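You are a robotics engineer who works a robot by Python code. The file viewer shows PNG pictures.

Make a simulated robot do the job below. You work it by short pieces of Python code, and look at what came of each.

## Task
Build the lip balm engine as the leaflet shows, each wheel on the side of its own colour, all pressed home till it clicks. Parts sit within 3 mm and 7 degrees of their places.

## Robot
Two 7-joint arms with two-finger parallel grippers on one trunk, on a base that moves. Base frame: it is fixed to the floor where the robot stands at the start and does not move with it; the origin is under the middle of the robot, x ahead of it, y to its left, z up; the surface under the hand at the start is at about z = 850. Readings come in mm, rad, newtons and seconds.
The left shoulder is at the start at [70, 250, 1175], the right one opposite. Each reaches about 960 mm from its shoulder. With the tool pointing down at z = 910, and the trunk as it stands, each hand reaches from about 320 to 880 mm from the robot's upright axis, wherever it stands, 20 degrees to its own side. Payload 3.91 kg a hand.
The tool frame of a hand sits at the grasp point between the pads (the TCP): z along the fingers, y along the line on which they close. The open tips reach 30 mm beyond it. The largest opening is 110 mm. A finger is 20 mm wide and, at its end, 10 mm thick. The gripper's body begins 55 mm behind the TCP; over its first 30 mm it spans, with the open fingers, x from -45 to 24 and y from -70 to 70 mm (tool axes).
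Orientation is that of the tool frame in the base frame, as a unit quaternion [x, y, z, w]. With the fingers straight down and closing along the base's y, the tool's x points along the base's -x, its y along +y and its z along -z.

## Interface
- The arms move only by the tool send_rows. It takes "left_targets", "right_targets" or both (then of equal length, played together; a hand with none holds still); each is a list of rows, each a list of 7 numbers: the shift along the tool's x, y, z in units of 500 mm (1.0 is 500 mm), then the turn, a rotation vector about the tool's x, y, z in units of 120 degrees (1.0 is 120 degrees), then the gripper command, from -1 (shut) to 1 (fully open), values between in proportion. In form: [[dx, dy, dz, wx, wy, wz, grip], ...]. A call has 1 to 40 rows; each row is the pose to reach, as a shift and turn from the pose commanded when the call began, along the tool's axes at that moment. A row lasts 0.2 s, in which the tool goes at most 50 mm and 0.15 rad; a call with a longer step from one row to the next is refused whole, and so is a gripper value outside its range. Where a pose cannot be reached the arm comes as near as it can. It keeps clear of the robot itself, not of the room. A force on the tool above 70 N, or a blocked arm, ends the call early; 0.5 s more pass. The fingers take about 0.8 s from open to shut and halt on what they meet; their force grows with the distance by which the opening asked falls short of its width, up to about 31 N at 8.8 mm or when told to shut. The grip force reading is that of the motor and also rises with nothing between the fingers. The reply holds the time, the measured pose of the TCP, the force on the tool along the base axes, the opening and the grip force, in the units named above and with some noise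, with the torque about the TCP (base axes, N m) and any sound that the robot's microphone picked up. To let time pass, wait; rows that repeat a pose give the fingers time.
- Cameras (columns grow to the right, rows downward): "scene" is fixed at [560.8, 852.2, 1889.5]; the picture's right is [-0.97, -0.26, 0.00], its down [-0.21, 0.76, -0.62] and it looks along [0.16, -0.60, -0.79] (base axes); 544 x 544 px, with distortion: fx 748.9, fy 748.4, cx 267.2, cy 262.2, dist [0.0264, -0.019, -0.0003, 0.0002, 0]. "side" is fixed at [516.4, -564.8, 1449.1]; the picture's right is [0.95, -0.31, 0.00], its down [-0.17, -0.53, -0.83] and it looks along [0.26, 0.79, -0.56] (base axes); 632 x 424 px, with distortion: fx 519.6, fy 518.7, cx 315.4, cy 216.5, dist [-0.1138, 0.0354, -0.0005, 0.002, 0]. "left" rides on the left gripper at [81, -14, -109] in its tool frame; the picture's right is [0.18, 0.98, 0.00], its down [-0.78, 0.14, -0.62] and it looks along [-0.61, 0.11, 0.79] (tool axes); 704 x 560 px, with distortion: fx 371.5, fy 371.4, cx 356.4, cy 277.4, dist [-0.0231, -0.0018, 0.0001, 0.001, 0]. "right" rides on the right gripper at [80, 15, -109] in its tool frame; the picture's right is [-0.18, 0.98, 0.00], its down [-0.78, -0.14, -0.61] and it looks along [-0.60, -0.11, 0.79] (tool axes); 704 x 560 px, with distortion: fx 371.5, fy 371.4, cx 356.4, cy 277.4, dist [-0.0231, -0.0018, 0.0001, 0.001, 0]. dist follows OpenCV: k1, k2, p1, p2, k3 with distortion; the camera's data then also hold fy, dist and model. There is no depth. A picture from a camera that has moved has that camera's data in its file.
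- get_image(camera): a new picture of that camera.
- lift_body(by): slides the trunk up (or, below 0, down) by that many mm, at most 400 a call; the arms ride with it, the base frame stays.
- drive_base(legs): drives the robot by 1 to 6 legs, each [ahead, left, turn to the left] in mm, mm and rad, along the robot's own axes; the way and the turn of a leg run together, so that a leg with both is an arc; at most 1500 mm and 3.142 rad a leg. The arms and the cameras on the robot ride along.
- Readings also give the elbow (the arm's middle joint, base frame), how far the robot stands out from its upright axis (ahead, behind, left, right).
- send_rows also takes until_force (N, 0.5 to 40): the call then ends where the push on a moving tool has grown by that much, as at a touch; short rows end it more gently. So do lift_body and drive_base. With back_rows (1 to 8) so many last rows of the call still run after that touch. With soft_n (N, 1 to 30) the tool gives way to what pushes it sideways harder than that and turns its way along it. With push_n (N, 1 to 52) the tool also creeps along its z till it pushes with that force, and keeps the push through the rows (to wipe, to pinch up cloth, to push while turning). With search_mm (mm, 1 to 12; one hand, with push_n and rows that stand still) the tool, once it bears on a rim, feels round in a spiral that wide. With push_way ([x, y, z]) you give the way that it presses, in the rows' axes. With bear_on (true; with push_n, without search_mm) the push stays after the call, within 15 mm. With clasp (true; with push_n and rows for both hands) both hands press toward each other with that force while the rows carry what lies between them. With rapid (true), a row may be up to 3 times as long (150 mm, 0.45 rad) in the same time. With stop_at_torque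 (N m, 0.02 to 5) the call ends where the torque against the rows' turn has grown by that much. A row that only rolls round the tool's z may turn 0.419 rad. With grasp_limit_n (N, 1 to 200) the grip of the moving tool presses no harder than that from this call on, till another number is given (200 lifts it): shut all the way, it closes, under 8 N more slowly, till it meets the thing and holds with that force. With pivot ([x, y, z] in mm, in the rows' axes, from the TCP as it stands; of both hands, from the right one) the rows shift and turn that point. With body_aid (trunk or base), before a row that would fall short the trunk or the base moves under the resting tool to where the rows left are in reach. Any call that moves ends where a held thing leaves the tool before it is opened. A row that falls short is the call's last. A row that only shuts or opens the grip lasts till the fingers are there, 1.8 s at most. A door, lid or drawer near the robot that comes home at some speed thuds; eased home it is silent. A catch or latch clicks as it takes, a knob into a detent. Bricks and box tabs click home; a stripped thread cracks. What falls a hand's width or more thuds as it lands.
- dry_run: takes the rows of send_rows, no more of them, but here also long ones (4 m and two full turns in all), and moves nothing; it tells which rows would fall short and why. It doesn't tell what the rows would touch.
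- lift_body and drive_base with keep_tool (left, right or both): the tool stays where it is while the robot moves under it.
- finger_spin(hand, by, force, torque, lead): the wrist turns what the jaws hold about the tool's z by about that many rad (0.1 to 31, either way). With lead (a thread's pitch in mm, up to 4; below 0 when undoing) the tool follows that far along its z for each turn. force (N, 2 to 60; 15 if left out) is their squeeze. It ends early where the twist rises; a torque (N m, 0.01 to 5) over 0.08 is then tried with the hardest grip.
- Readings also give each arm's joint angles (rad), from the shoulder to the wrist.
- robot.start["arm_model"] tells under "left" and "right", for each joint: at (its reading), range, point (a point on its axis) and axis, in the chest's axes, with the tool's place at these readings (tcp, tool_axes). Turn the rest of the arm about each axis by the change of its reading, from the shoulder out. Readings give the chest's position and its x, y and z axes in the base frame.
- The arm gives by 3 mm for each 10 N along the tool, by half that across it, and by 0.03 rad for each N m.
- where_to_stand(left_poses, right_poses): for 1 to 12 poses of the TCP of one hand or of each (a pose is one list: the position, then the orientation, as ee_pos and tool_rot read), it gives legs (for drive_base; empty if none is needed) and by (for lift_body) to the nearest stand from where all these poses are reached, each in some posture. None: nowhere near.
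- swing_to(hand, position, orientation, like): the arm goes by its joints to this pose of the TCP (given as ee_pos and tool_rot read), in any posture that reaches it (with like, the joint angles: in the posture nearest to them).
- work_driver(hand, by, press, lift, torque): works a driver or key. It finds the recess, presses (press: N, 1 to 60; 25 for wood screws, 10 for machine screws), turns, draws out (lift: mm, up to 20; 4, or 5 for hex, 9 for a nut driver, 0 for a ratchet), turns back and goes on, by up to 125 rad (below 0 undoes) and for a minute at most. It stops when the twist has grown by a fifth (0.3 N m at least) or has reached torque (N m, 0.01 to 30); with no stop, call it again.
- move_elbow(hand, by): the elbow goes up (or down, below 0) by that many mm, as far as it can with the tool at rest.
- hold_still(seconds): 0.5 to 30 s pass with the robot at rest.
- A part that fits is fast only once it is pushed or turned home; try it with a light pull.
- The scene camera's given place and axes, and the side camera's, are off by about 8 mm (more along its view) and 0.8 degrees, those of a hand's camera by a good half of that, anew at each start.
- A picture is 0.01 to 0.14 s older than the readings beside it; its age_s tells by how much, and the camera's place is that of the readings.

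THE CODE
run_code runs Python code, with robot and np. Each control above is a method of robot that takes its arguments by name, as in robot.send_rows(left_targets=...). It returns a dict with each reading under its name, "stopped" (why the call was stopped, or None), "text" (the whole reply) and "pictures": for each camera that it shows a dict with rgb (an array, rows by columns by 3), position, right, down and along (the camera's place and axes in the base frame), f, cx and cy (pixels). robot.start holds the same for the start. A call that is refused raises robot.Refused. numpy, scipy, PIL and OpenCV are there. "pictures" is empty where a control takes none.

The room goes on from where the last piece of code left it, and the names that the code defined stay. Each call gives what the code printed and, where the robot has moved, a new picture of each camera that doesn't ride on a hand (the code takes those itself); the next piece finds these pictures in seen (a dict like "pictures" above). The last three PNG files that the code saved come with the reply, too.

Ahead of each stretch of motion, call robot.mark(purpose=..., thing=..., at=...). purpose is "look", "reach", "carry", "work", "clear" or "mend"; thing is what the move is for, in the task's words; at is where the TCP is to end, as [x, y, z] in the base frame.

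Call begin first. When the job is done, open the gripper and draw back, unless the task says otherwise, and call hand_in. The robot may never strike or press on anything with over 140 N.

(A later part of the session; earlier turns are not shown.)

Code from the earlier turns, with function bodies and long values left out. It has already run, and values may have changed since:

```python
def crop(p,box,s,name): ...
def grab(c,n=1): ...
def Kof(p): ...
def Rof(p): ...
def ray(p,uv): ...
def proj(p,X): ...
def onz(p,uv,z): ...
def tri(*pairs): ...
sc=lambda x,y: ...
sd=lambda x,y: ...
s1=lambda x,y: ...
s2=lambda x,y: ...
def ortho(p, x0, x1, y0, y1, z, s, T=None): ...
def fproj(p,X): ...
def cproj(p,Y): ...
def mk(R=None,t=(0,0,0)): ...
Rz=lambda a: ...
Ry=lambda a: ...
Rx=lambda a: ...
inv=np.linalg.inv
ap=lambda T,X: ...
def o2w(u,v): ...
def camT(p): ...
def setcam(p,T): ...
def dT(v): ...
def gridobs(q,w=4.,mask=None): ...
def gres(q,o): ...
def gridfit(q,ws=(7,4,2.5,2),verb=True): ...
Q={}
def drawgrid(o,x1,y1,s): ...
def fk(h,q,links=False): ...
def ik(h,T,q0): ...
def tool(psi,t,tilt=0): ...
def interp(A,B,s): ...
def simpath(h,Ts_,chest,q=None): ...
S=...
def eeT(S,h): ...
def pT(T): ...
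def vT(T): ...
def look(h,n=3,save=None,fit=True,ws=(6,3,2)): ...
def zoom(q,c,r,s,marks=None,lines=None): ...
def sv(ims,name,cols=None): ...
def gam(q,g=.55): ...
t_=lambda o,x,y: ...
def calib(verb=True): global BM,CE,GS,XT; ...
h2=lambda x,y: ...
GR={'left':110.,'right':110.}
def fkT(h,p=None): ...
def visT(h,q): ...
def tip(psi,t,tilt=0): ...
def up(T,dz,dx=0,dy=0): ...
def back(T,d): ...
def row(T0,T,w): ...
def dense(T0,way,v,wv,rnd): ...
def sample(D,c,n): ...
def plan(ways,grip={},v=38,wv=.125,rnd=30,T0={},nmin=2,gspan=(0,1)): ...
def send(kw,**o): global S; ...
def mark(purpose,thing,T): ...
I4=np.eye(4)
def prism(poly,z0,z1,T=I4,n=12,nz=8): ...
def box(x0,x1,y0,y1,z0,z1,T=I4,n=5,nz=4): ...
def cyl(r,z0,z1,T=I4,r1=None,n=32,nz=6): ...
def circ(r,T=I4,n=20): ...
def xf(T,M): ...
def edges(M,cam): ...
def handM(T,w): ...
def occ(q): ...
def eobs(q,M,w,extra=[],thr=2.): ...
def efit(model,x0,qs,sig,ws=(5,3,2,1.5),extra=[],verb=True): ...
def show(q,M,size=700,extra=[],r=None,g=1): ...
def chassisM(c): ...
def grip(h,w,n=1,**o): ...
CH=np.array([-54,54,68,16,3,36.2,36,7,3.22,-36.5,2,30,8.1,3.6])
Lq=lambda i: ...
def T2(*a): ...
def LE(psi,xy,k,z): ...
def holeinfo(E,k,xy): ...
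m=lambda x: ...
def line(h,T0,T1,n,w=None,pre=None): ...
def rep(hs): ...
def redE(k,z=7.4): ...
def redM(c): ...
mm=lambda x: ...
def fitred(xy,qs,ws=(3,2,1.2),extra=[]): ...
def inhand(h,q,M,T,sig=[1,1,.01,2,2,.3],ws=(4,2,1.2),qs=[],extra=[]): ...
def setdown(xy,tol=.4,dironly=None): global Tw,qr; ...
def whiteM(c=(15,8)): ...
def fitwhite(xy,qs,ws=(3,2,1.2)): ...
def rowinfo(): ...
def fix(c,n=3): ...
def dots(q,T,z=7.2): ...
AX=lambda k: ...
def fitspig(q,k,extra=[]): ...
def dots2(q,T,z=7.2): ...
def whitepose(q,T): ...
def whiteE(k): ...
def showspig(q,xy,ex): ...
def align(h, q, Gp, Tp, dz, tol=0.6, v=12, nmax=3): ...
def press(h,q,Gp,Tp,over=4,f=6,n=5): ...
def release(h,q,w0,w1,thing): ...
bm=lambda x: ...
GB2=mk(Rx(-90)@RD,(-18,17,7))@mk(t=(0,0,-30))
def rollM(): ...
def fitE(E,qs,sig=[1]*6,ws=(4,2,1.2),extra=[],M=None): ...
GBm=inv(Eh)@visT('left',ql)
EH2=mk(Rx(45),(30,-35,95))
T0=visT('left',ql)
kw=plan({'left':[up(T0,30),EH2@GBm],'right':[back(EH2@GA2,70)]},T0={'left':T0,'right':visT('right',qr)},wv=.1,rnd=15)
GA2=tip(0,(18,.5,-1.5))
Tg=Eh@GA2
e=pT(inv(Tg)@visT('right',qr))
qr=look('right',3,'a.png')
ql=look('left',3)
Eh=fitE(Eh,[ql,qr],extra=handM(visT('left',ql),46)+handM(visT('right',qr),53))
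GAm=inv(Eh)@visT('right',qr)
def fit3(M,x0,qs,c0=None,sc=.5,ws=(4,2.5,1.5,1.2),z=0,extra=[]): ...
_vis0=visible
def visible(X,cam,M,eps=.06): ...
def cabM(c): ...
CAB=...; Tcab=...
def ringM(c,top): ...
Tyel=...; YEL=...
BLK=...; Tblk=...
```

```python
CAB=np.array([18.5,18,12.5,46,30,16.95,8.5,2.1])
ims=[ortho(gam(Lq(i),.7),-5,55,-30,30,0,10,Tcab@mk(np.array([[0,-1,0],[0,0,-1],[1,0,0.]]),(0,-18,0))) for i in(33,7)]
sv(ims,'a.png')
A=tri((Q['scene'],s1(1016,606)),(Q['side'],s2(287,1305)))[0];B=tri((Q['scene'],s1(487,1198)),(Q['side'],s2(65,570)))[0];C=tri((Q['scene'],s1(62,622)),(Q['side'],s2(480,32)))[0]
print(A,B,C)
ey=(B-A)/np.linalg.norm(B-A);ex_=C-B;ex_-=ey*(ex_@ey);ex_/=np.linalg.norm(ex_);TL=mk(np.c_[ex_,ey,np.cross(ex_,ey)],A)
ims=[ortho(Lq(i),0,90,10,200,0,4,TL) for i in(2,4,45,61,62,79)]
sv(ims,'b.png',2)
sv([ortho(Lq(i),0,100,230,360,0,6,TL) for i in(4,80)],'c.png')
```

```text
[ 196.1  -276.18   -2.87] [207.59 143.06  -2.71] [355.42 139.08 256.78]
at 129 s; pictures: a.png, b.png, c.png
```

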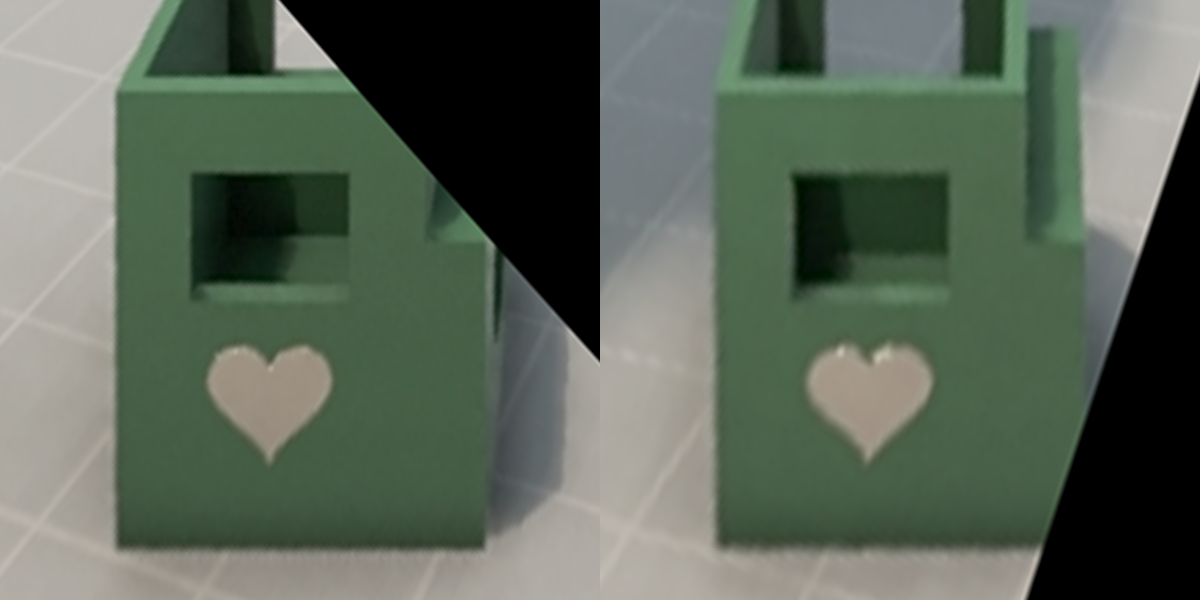

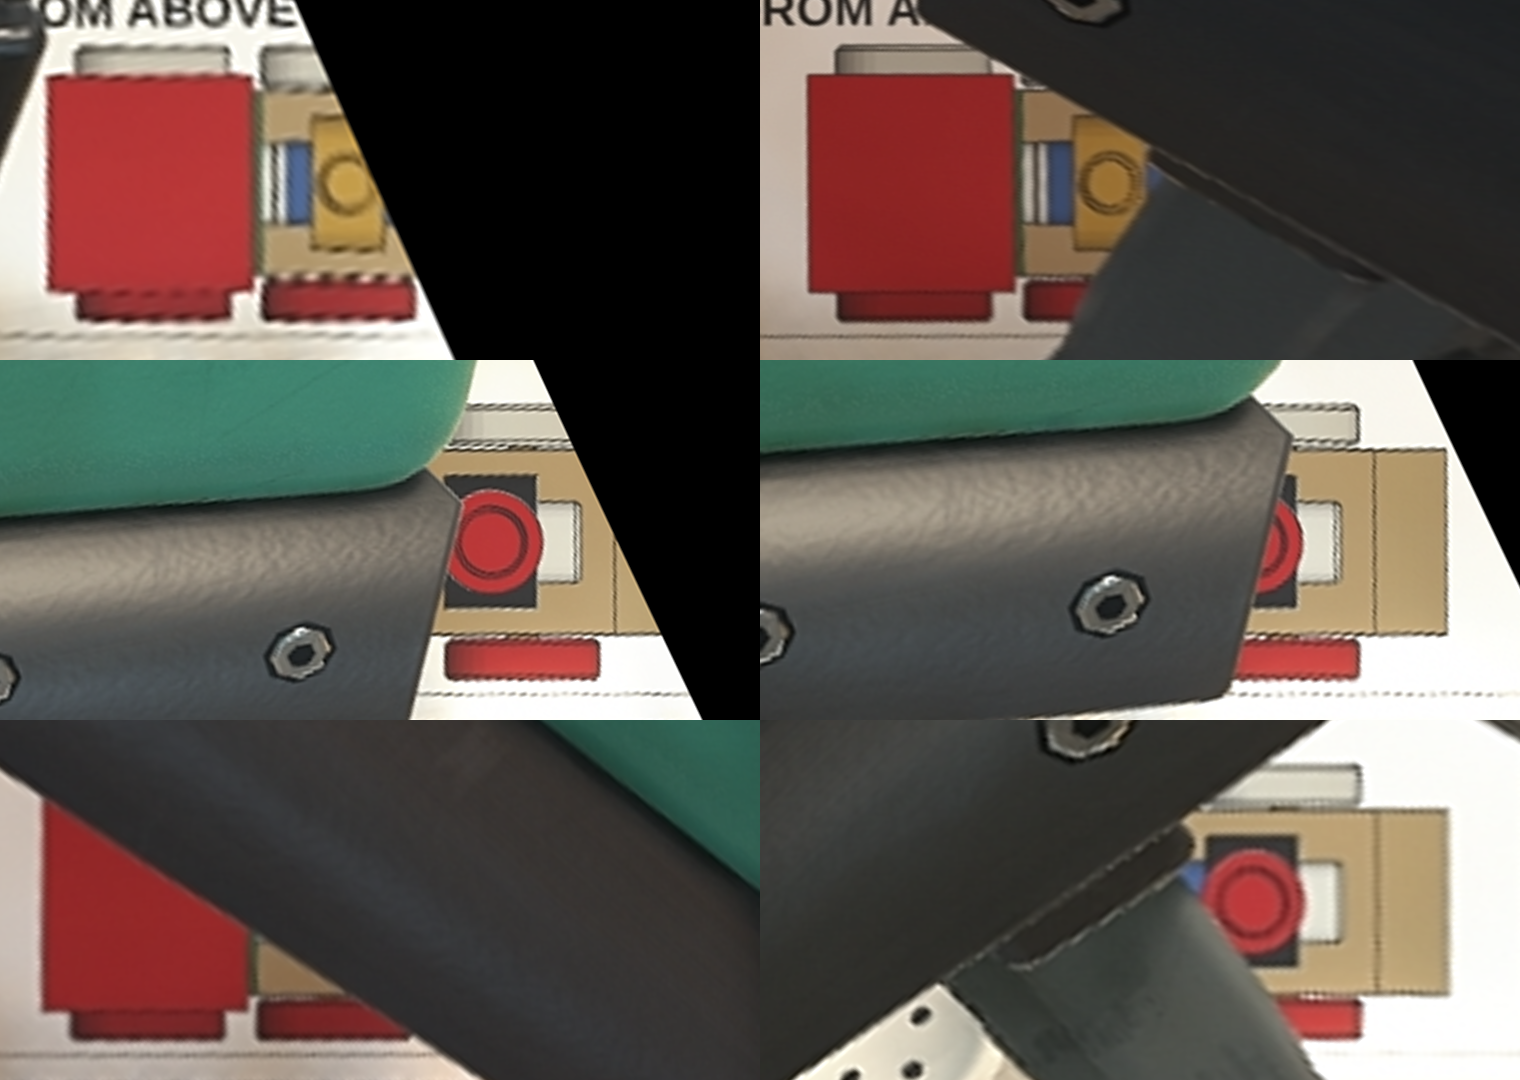

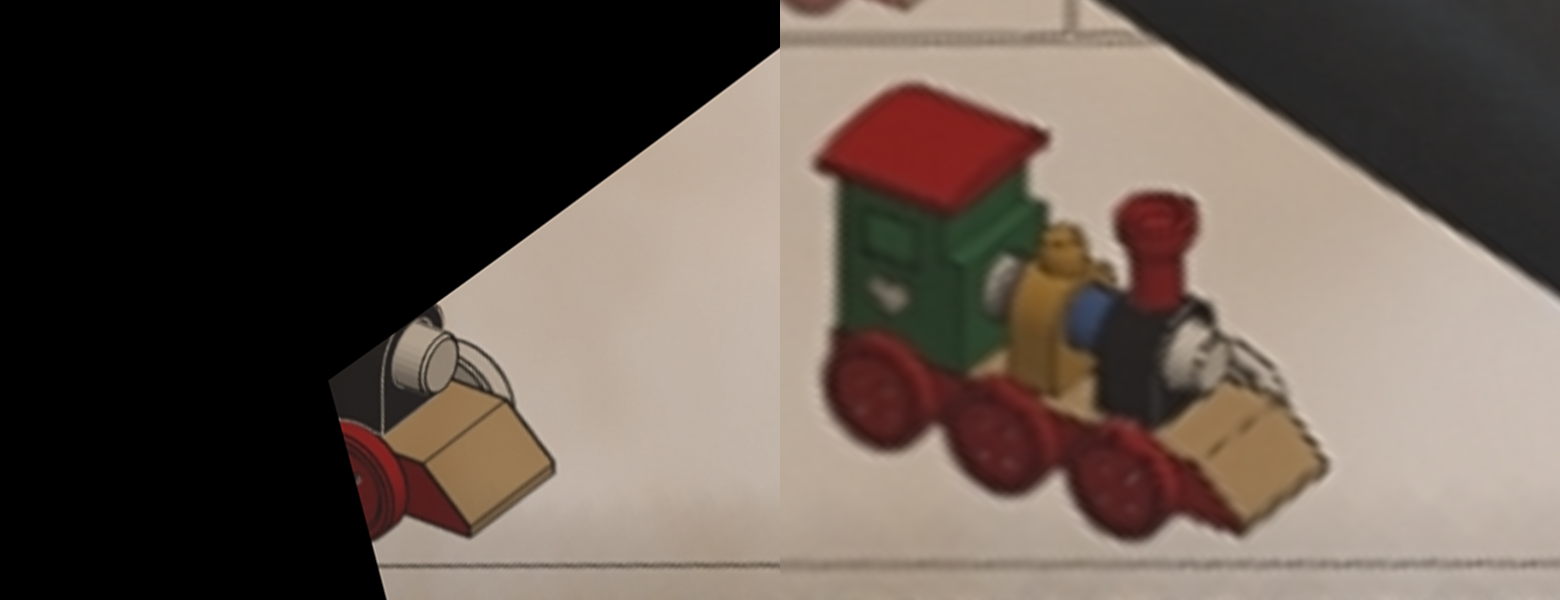

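```python
def both(a,b,delay=0):
    (ka,ra),=a.items();(kb,rb),=b.items()
    rb=[row(I4,I4,GR[kb[:-8]])]*delay+rb;n=max(len(ra),len(rb))
    return {ka:ra+[ra[-1]]*(n-len(ra)),kb:rb+[rb[-1]]*(n-len(rb))}
CAB[4]=31
EF=mk(Rz(-90),(-101,-76,8))
GC=tip(0,(-3,0,21.5))
T0l=visT('left',ql);T0r=visT('right',qr)
a=plan({'left':[back(T0l,45),up(Tcab@GC,55)]},{'left':52},T0={'left':T0l},rnd=20)
b=plan({'right':[up(EF@GAm,70),up(EF@GAm,14)]},T0={'right':T0r},rnd=25,v=28)
kw=both(a,b,3);print(robot.dry_run(**kw)['text'])
mark('carry','chassis',EF@GAm)
send(kw)
ql=look('left',3,'a.png');qr=look('right',3,'b.png')
Eh=fitE(visT('right',qr)@inv(GAm),[qr],sig=[.3]*6,ws=(3,1.5))
```

```text
every row is in reach
t 135.9
  left tip [ 60.09 104.04  76.1 ] F [ 0.11  0.34 -0.8 ] M [0.   0.   0.03] w 51.8 gf 0.1 q [ 1.41  0.47 -1.38  1.55  1.42 -1.68  1.39]
  right tip [-102.35  -94.36   21.59] F [ 0.98 -0.56 -0.4 ] M [0.   0.03 0.01] w 52.8 gf 18.2 q [ 1.58  0.58 -1.79  2.03 -1.64  1.38 -0.12]
grid n 213 in 209 med 0.027 moved [0.   0.01 0.08] [-0.18 -0.63 -2.4 ]
left LOG 84 cam in ee [  79.82  -14.92 -107.8   -37.99   -0.01   79.73]
grid n 105 in 100 med 0.036 moved [ 0.01  0.03 -0.02] [ 2.17 -0.49  0.41]
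right LOG 85 cam in ee [  80.79   14.26 -109.99  -38.08    0.02  100.2 ]
fit [-0.26 -0.65 -0.04  0.02  0.03 -0.23] n [457] med 0.26
E [-100.42  -76.09   21.64   -0.26   -0.68  -90.1 ]
at 139 s; pictures: scene, side, a.png, b.png
```

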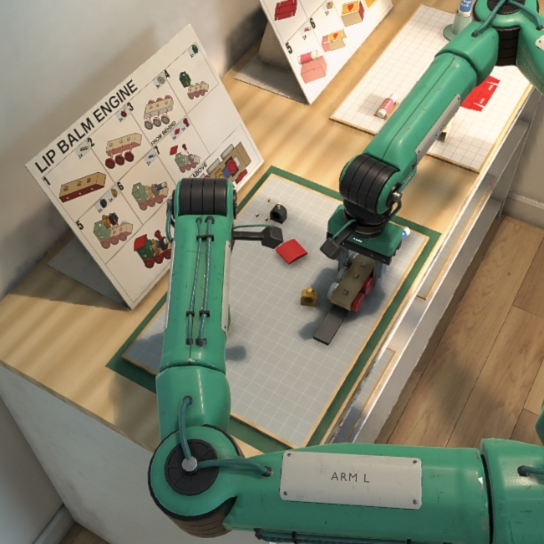

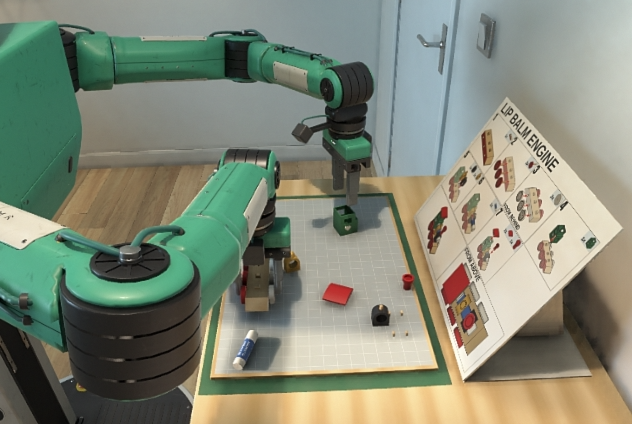

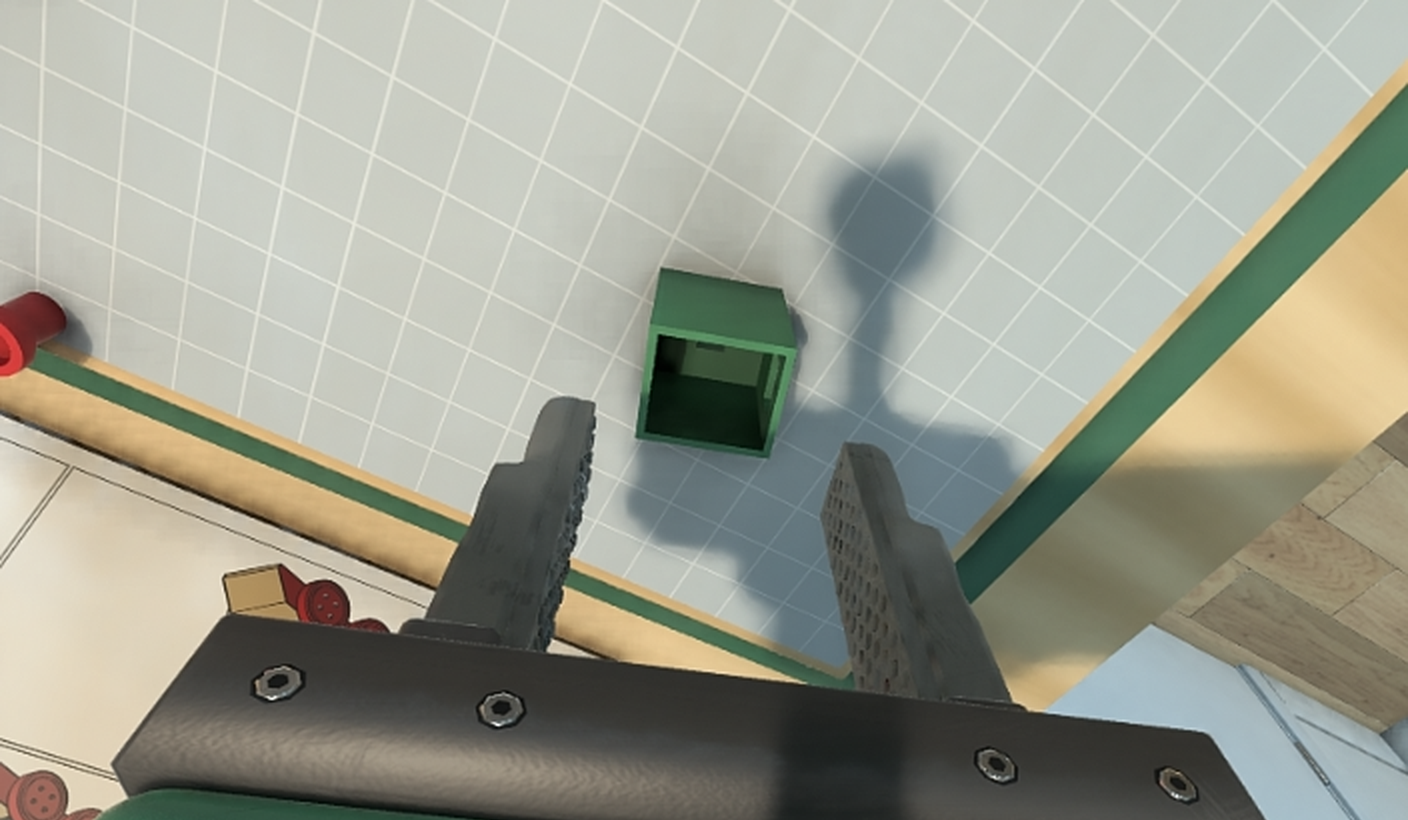

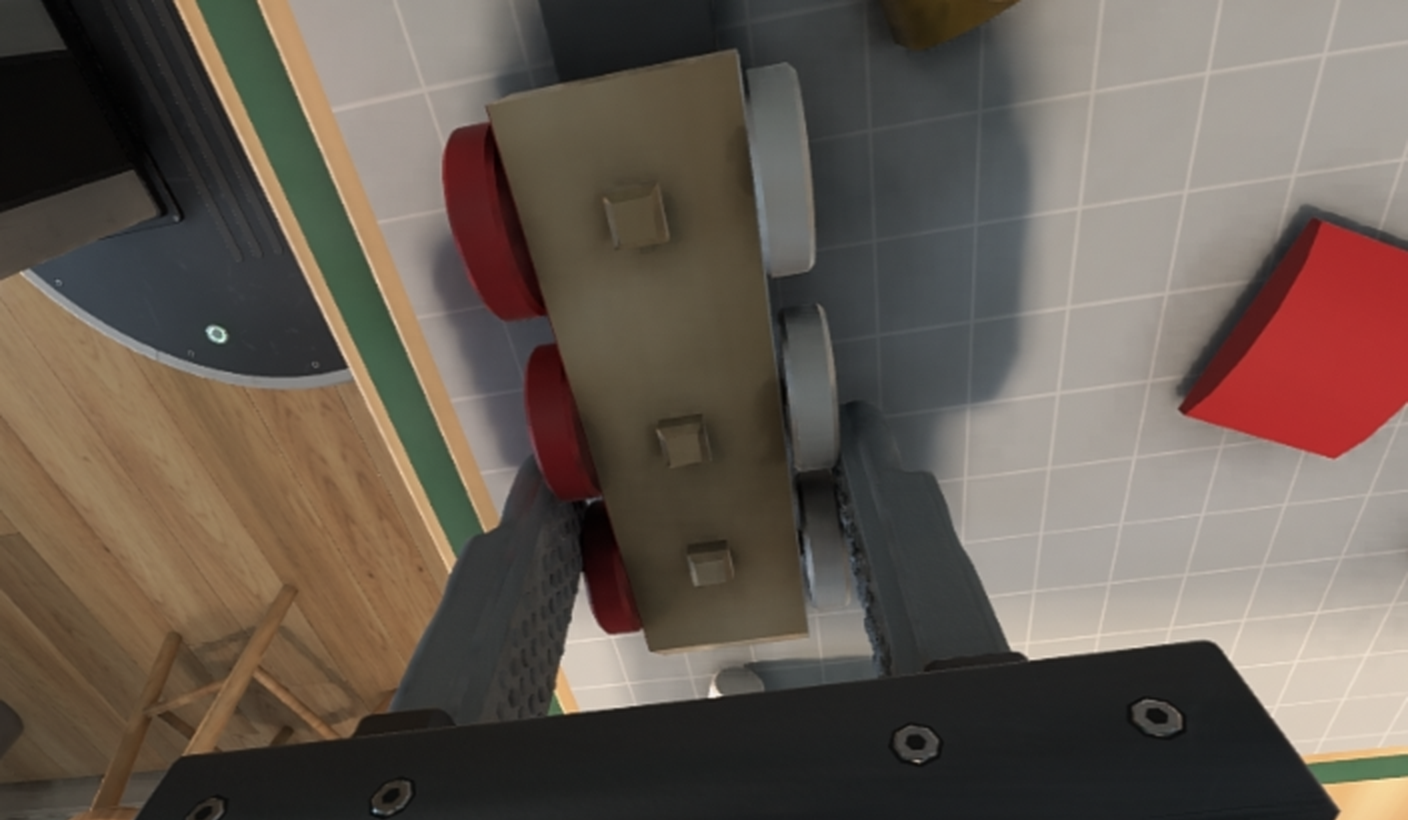

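```python
GAm=inv(Eh)@visT('right',qr)
T0=visT('right',qr)
send(line('right',T0,up(EF@GAm,-1),5),until_force=2.5)
qr=look('right',2);print(pT(visT('right',qr)@inv(GAm)))
mark('clear','chassis',up(visT('right',qr),40))
send({'right_targets':[row(I4,I4,w) for w in(50,56,66)]},grasp_limit_n=200)
qr=look('right',3)
Eh=fitE(EF,[qr],sig=[.2,.2,1,1,1,.2],M=chassisM(CH)[:4],extra=xf(EF,rollM()[4:]))
print('cradle pegs',[T2((54,a),(61,b)).round(1) for a,b in[((1105,270),(349,464)),((1124,194),(349,509)),((1260,263),(216,432)),((1288,187),(222,481))]])
hole=[dict(box(-3-4.3,-3+4.3,-4.3,4.3,0,4,n=5,nz=0),ghost=1)]
sv([show(qr,xf(Eh,rollM()),g=.7),show(ql,xf(Tcab,cabM(CAB)+[dict(box(-16.4,10.4,-15.9,15.9,3.9,4,n=9,nz=0),ghost=1)]+hole)[1:],g=.6)],'a.png')
```

```text
t 143.3 | stopped in row 5 (right hand): the force on the tool changed by as much as was asked; the commanded pose now lies on the row's line, as far along as the tool got
  right tip [-101.93  -94.91    7.6 ] F [-0.2   1.09  0.3 ] M [0.03 0.01 0.01] w 52.8 gf 17.6 q [ 1.56  0.58 -1.8   2.03 -1.68  1.36 -0.12]
grid n 97 in 90 med 0.038 moved [ 0.11  0.07 -0.05] [ 1.11 -0.09 -0.23]
right LOG 86 cam in ee [  78.87   15.57 -111.37  -38.04   -0.03  100.31]
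[-100.85  -76.19    8.41   -0.07   -0.26  -90.08]
t 145.6 | left_mean force: [0.08, -0.16, -0.02] | right_mean force: [0.12, 0.05, -0.33]
  right tip [-101.3   -92.78    8.15] F [-0.01 -0.73  0.  ] M [-0.01 -0.01 -0.01] w 65.9 gf 0.1 q [ 1.56  0.58 -1.8   2.02 -1.67  1.36 -0.12]
grid n 94 in 91 med 0.045 moved [ 0.09  0.06 -0.13] [1.32 1.2  0.89]
right LOG 87 cam in ee [  81.6    15.73 -108.86  -38.07   -0.13  100.14]
fit [-0.15  0.88  0.07 -0.   -0.27 -0.14] n [218] med 0.18
E [-101.27  -76.      7.86   -0.15    0.88  -89.93]
cradle pegs [array([ 110.4, -141.8,    5.3]), array([ 130.4, -142. ,    4.9]), array([ 110.3, -186.2,    4.9]), array([ 130.5, -186.1,    5.2])]
at 146 s; pictures: scene, side, a.png
```

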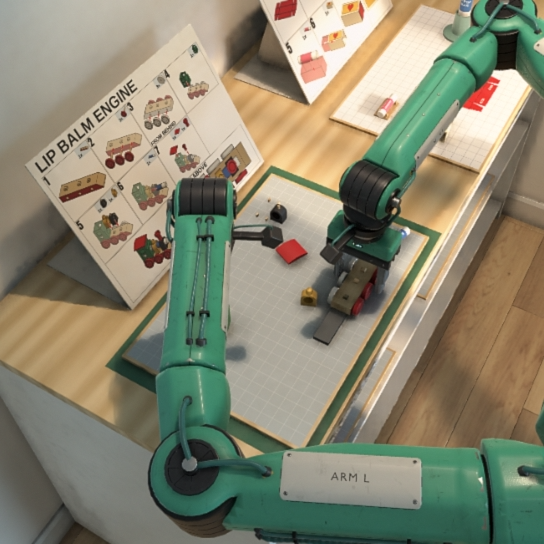

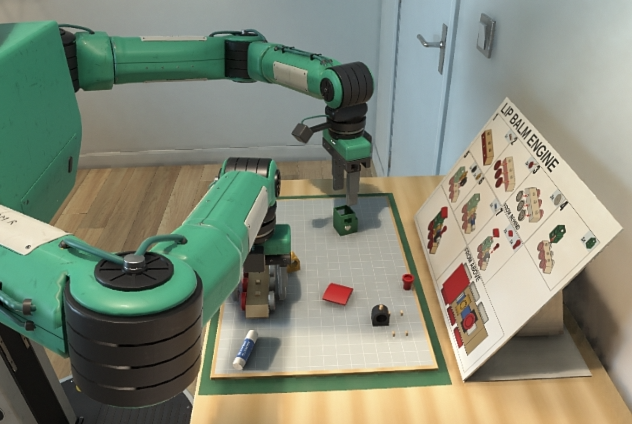

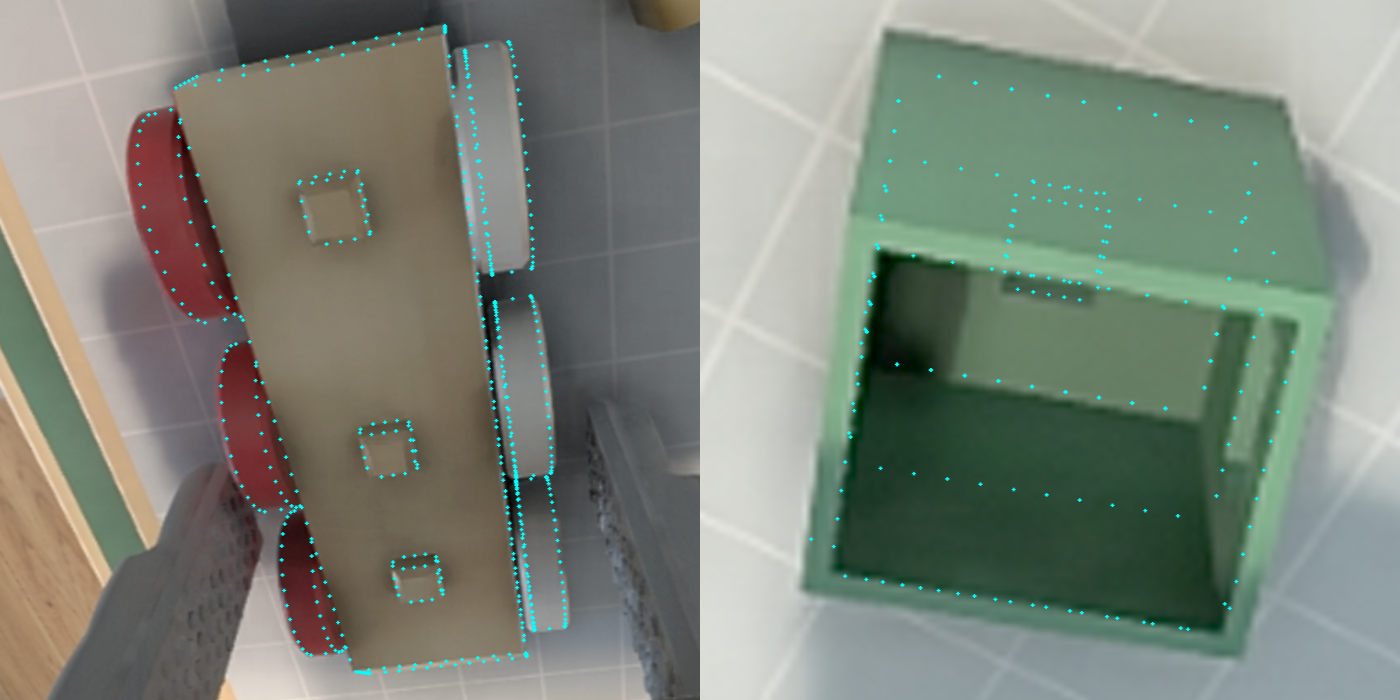

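```python
GK=tip(0,(0,0,9.5))
T0l=visT('left',ql);T0r=visT('right',qr)
mark('reach','cab',Tcab@GC)
send(plan({'left':[up(Tcab@GC,30),Tcab@GC],'right':[up(T0r,55),up(Tblk@GK,62),up(Tblk@GK,42)]},{'right':40},T0={'left':T0l,'right':T0r},rnd=18,v=32,gspan=(.3,.8)))
ql=look('left',2);e=pT(inv(Tcab@GC)@visT('left',ql));print(e);assert np.abs(e[:3]).max()<2.5
grip('left',0,grasp_limit_n=200)
ql=look('left',3);qr=look('right',3,'b.png')
Tc=inhand('left',ql,cabM(CAB),Tcab,sig=[.5,.5,1,1,1,.5],ws=(2.5,1.5,1));GCm=inv(Tc)@visT('left',ql)
sv(show(ql,xf(Tc,cabM(CAB)),g=.6),'a.png')
```

```text
t 148.3
  left tip [ 59.84 103.62  23.33] F [ 0.44 -0.09  0.  ] M [-0.01 -0.    0.01] w 51.8 gf 0.1 q [ 1.34  0.47 -1.41  1.53  1.36 -1.61  1.38]
  right tip [  90.67 -155.58   52.18] F [ 0.18 -0.26 -0.7 ] M [ 0.01 -0.01  0.02] w 40.0 gf 0.2 q [ 1.61  0.53 -1.73  1.45 -1.53  1.43 -0.65]
grid n 170 in 156 med 0.032 moved [0.04 0.04 0.1 ] [-0.77 -2.1   0.27]
left LOG 88 cam in ee [  81.76  -14.   -111.7   -38.01   -0.03   79.74]
[-0.62 -0.49 -0.29 -0.01 -0.    0.2 ]
t 149.2 | left_mean force: [-0.09, 0.0, 0.11] | right_mean force: [-0.18, 0.24, -0.01]
  left tip [ 60.35 102.5   21.5 ] F [ 1.01 -0.65  0.3 ] M [0.02 0.01 0.  ] w 35.6 gf 31.1 q [ 1.34  0.47 -1.41  1.53  1.36 -1.61  1.38]
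grid n 175 in 157 med 0.033 moved [0.01 0.05 0.07] [ 0.38 -1.52 -1.39]
left LOG 89 cam in ee [  80.9   -14.78 -110.11  -37.92   -0.18   79.67]
grid n 172 in 169 med 0.03 moved [ 0.15  0.2  -0.08] [ 2.21  0.16 -0.29]
right LOG 90 cam in ee [  82.26   14.16 -110.36  -38.17   -0.03  100.31]
fit [-0.18  0.13 -0.19 -0.45 -0.68  0.13] n [94] med 0.1
part [ 60.66 102.74   0.13  -0.18   0.13  19.02] in hand [ -2.56  -0.06  51.54 179.74   0.01 179.97]
at 149 s; pictures: scene, side, b.png, a.png
```

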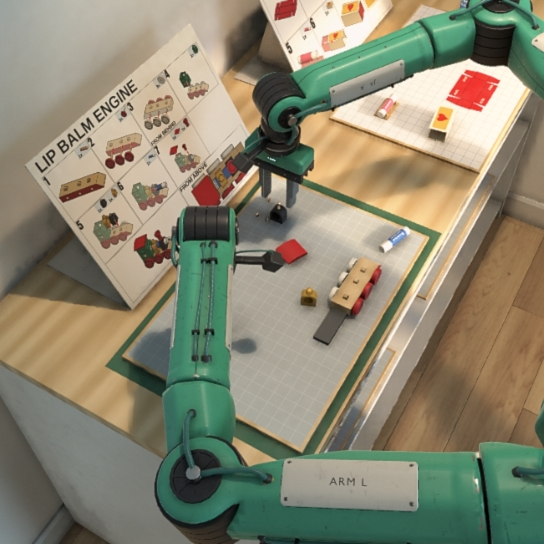

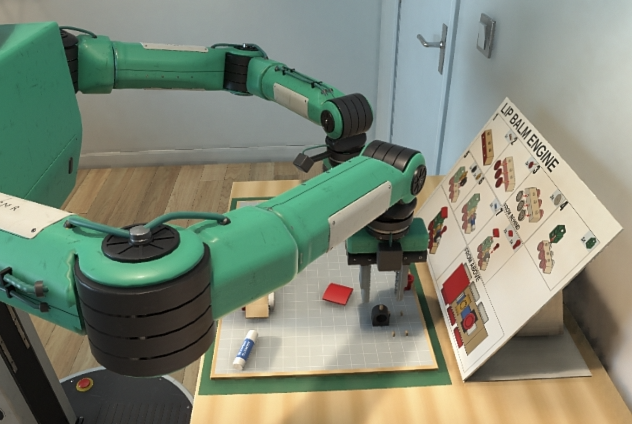

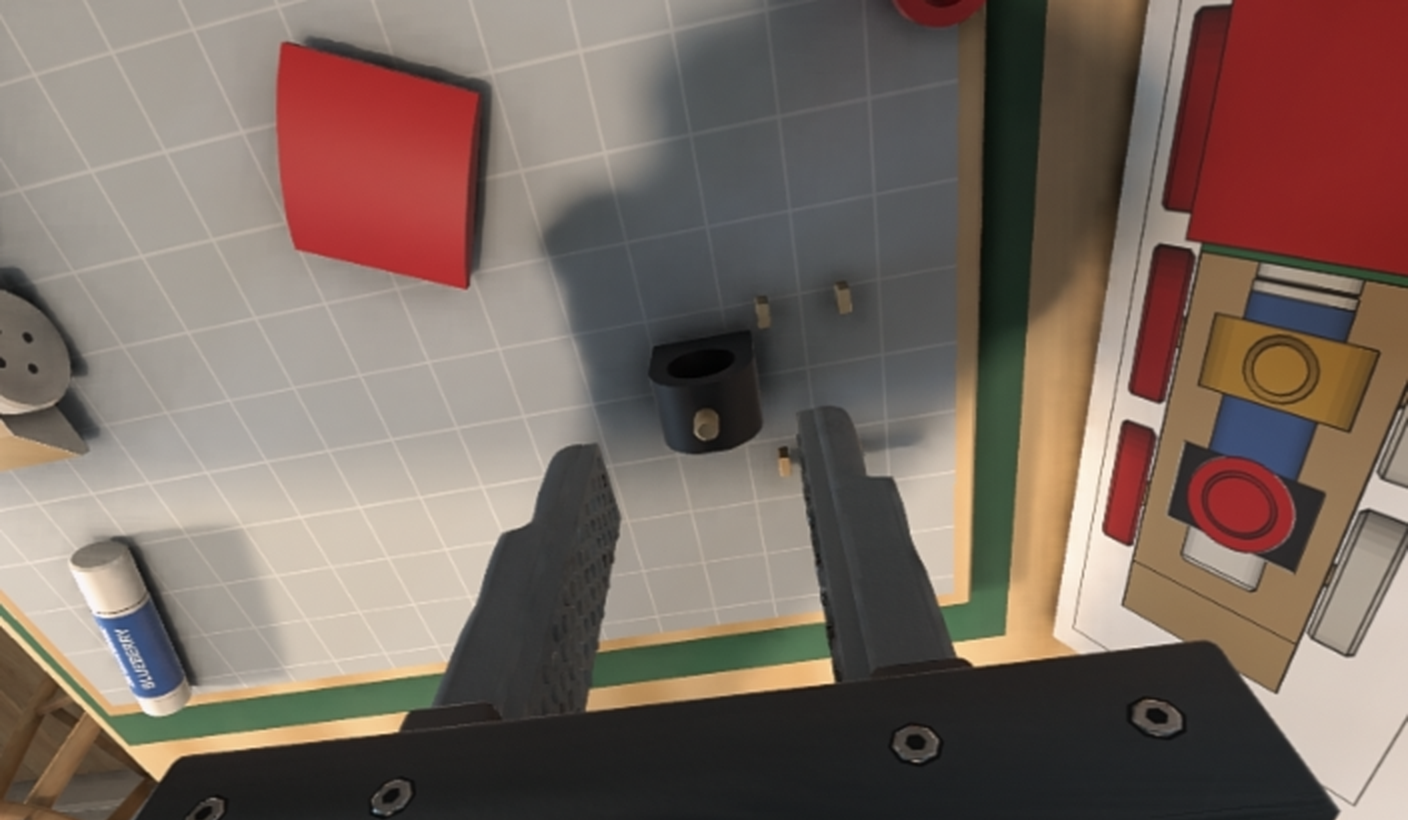

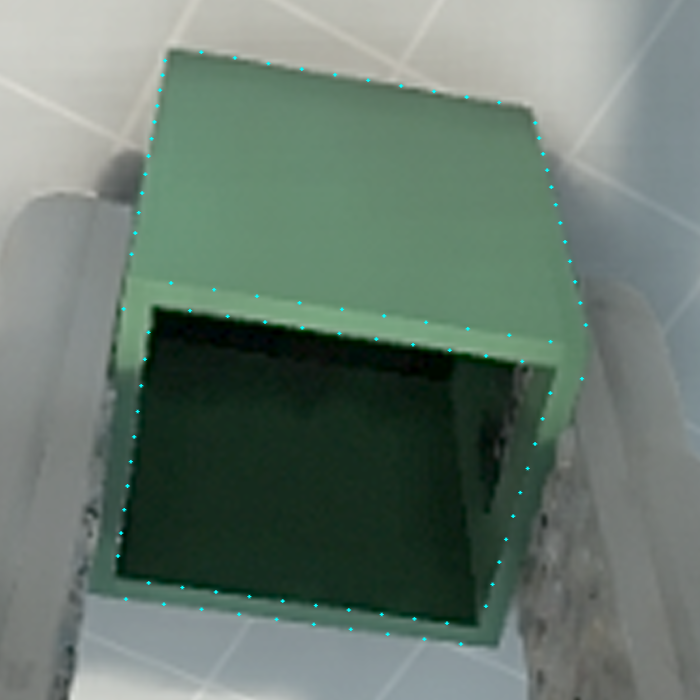

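```python
SC=mk(t=(-33.5,0,16));Tp=Eh@SC;T0=visT('left',ql)
mark('carry','cab',Tp@GCm)
kw=plan({'left':[up(T0,60),up(Tp@GCm,42)]},T0={'left':T0},rnd=25);print(robot.dry_run(**kw)['text'])
send(kw)
ql=look('left',4,'a.png');qr=look('right',2)
Tc=inhand('left',ql,cabM(CAB),visT('left',ql)@inv(GCm),sig=[.2]*6,ws=(1.5,1));GCm=inv(Tc)@visT('left',ql)
def refitE(qs,extra=[],more=[],ws=(3,1.5,1.2)):
    global Eh
    Eh=fitE(Eh,qs,sig=[.03,.03,.5,1,1,.03],M=chassisM(CH)[:1]+more,extra=extra+xf(Eh,rollM()[4:]),ws=ws)
refitE([ql,qr],xf(Tc,cabM(CAB)))
sv(show(ql,xf(Eh,rollM()),extra=xf(Tc,cabM(CAB))),'b.png')
```

```text
every row is in reach
t 153.5
  left tip [-102.36  -41.73   86.81] F [0.24 0.27 0.1 ] M [-0.01 -0.07 -0.02] w 35.6 gf 31.1 q [ 1.45  0.24 -1.46  1.85  1.47 -1.69  0.04]
grid n 227 in 224 med 0.036 moved [ 0.05 -0.05  0.04] [ 1.51  0.   -0.31]
left LOG 91 cam in ee [  81.49  -15.83 -110.29  -38.02    0.11   79.64]
grid n 171 in 170 med 0.032 moved [ 0.15  0.2  -0.08] [ 2.23  0.13 -0.27]
right LOG 92 cam in ee [  82.14   14.09 -110.37  -38.13   -0.04  100.31]
fit [ 0.04  0.02 -0.   -0.01  0.01 -0.03] n [95] med 0.09
part [-100.95  -43.42   65.4     0.13    0.8   -89.65] in hand [ -2.55  -0.05  51.57 179.78  -0.02 179.97]
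fit [-0.    0.01 -0.15 -0.04 -0.02 -0.01] n [77, 18] med 0.19
E [-101.29  -75.96    7.85   -0.16    0.89  -90.08]
at 153 s; pictures: scene, side, a.png, b.png
```

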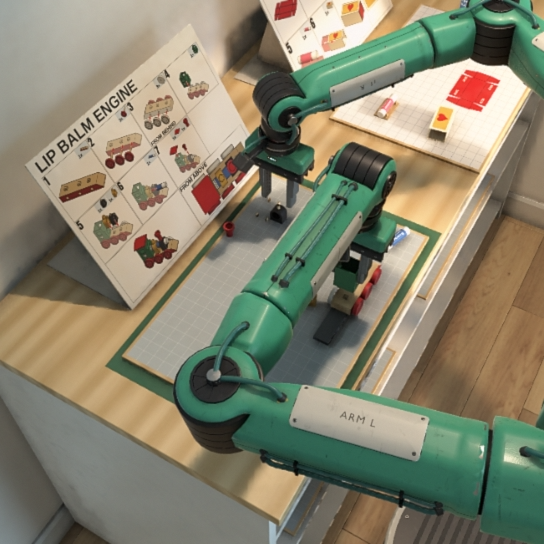

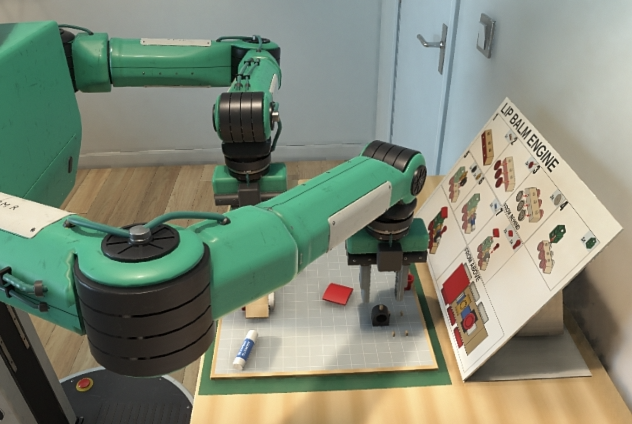

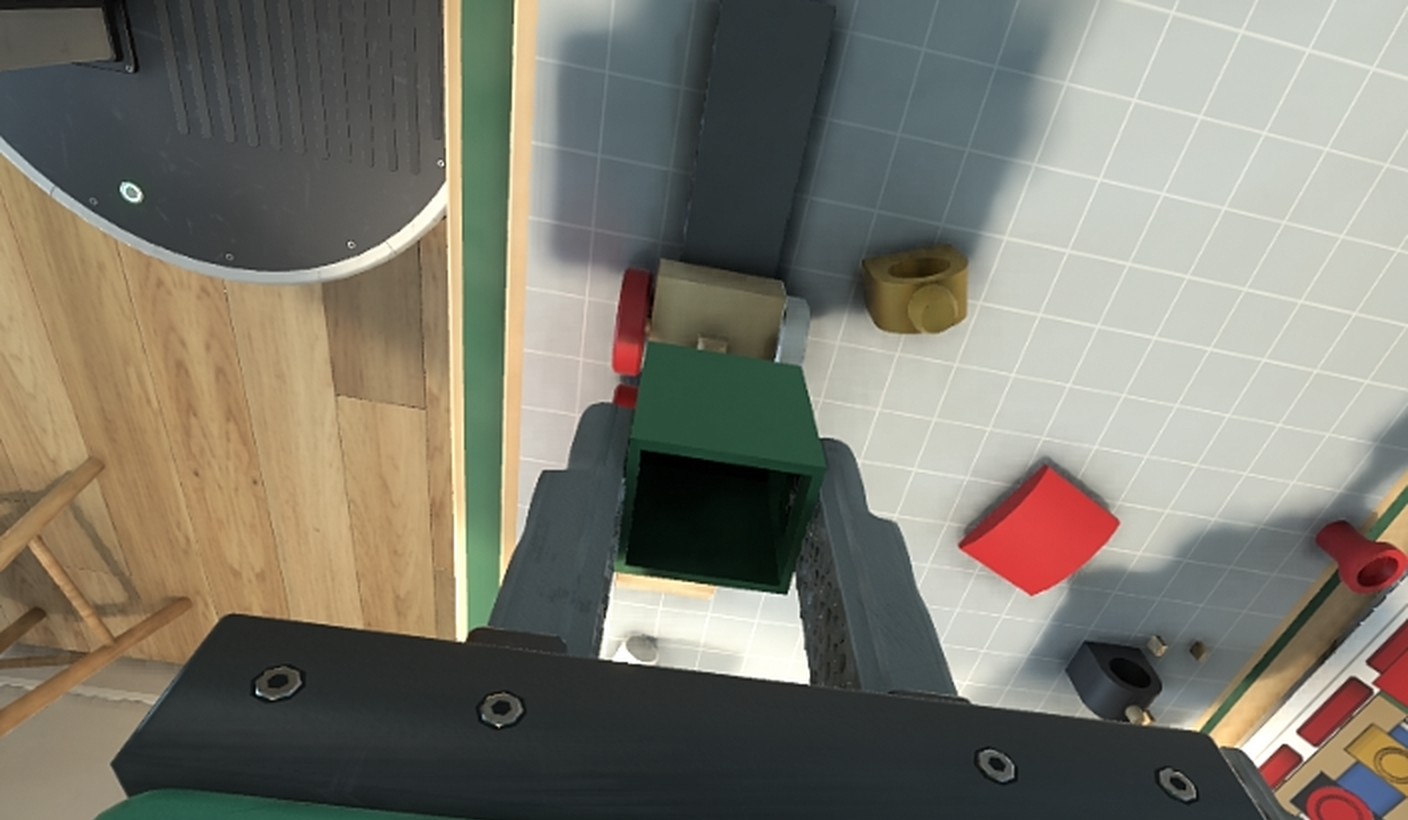

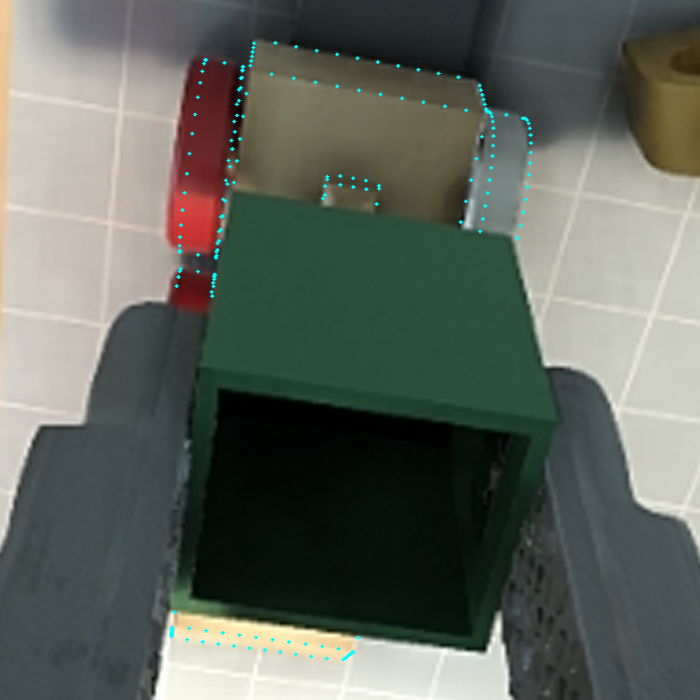

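```python
Tp=Eh@SC@mk(t=(0,-.2,0))
ql,ok=align('left',ql,GCm,Tp,8.5,tol=.7)
if ok:
    mark('work','cab',Tp@GCm);ql=press('left',ql,GCm,Tp,over=5.5,f=9,n=6)
sv([zoom(gam(ql,.7),(355,220),90,4),zoom(fix('scene'),(350,285),45,8)],'a.png')
```

```text
t 154.9
  left tip [-103.21  -41.11   53.36] F [ 0.83 -0.39 -0.7 ] M [ 0.03 -0.   -0.01] w 35.6 gf 30.6 q [ 1.41  0.24 -1.5   1.85  1.42 -1.66  0.02]
grid n 181 in 172 med 0.032 moved [-0.11 -0.02  0.16] [ 2.14  0.2  -1.55]
left LOG 93 cam in ee [  80.71  -16.25 -108.89  -37.85    0.07   79.63]
part - seat [-0.34  0.22  8.93  0.18 -0.09 -0.06]
t 156.5 | stopped in row 6 (left hand): the force on the tool changed by as much as was asked; the commanded pose now lies on the row's line, as far along as the tool got
  left tip [-102.17  -42.35   50.98] F [-0.3   0.33  0.6 ] M [ 0.02 -0.05  0.05] w 35.6 gf 31.1 q [ 1.4   0.24 -1.51  1.85  1.41 -1.65  0.02]
grid n 182 in 172 med 0.033 moved [-0.03 -0.03  0.12] [ 1.77 -1.09 -1.16]
left LOG 94 cam in ee [  79.96  -16.08 -109.4   -38.08    0.05   79.62]
part - seat [ 0.03  0.8   5.36  0.45 -0.04 -0.02]
at 156 s; pictures: scene, side, a.png
```

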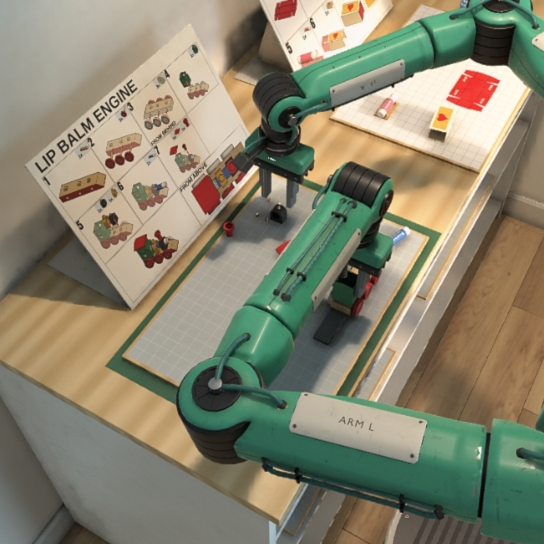

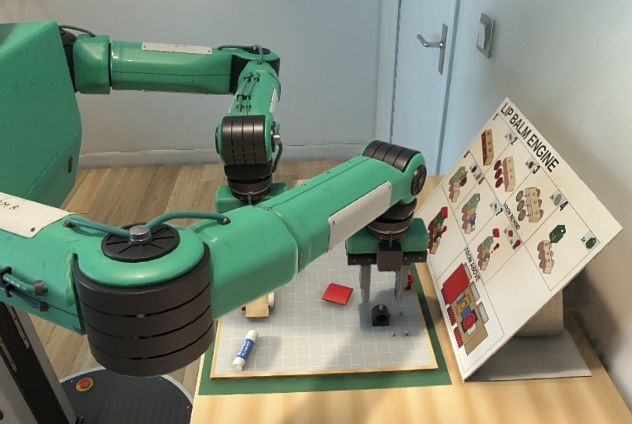

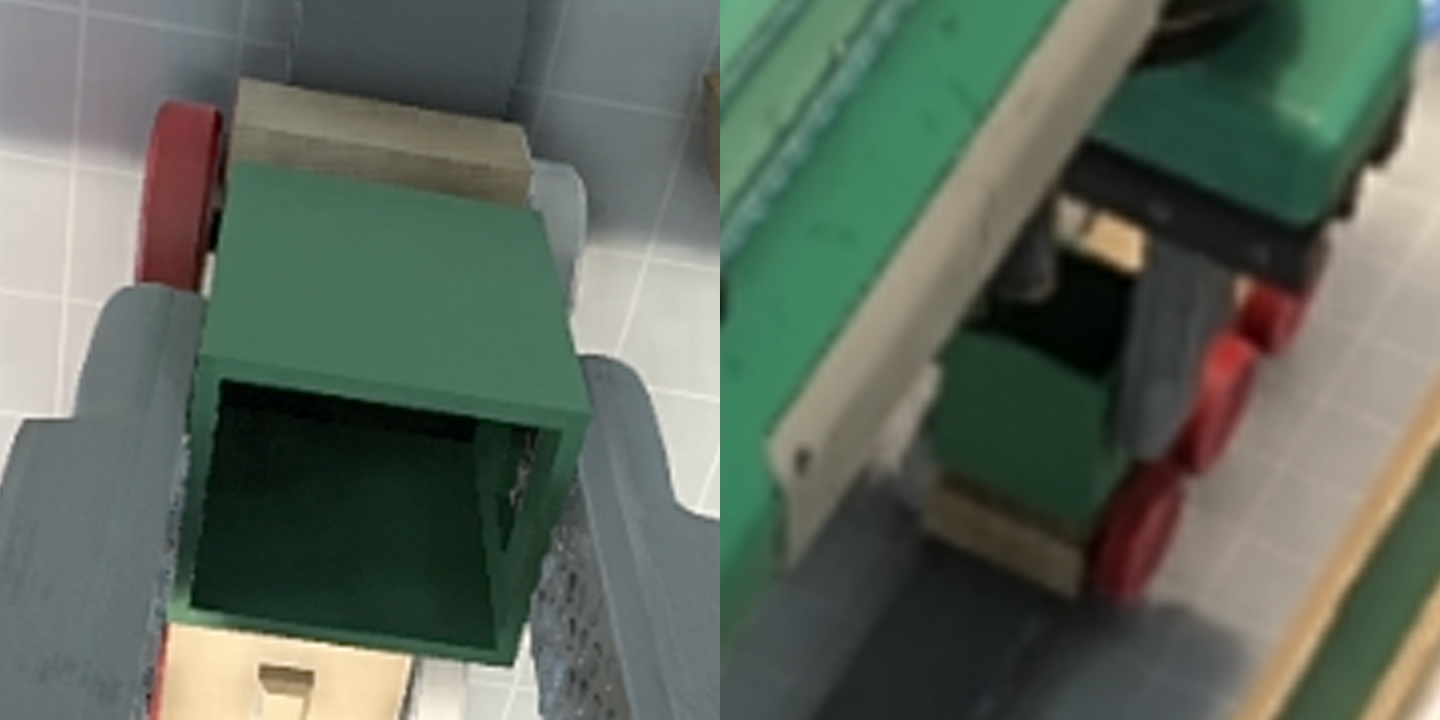

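```python
Tc=visT('left',ql)@inv(GCm);refitE([ql],xf(Tc,cabM(CAB)),more=chassisM(CH)[3:4])
Tp=Eh@SC@mk(t=(0,-.5,0));print(pT(inv(Tp)@Tc))
T0=visT('left',ql);e=Tp[:3,3]-Tc[:3,3]
send(line('left',T0,up(T0,e[2]-5.5,*e[:2]),6,pre=up(T0,.8,*e[:2])),until_force=9)
ql=look('left',3);print(pT(inv(Tp)@visT('left',ql)@inv(GCm)))
sv([zoom(gam(ql,.7),(355,220),90,4),zoom(fix('scene'),(350,285),45,8)],'a.png')
```

```text
fit [-0.   -0.01  0.09 -0.1   0.09  0.  ] n [76] med 0.2
E [-101.19  -75.86    7.85   -0.16    0.88  -89.99]
[ 0.13  1.05  5.36  0.45 -0.04 -0.11]
t 158.5 | heard: snap | stopped in row 7 (left hand): the force on the tool changed by as much as was asked; the commanded pose now lies on the row's line, as far along as the tool got
  left tip [-102.69  -41.25   46.77] F [-0.11  0.39 -1.  ] M [-0.02 -0.1   0.05] w 35.6 gf 30.6 q [ 1.4   0.24 -1.51  1.84  1.41 -1.65  0.02]
grid n 177 in 165 med 0.03 moved [ 0.04 -0.01  0.1 ] [ 0.78 -1.06 -0.47]
left LOG 95 cam in ee [  81.55  -14.89 -110.51  -38.04    0.05   79.76]
[-0.51 -0.56  0.48 -0.14  0.08 -0.13]
at 158 s; pictures: scene, side, a.png
```

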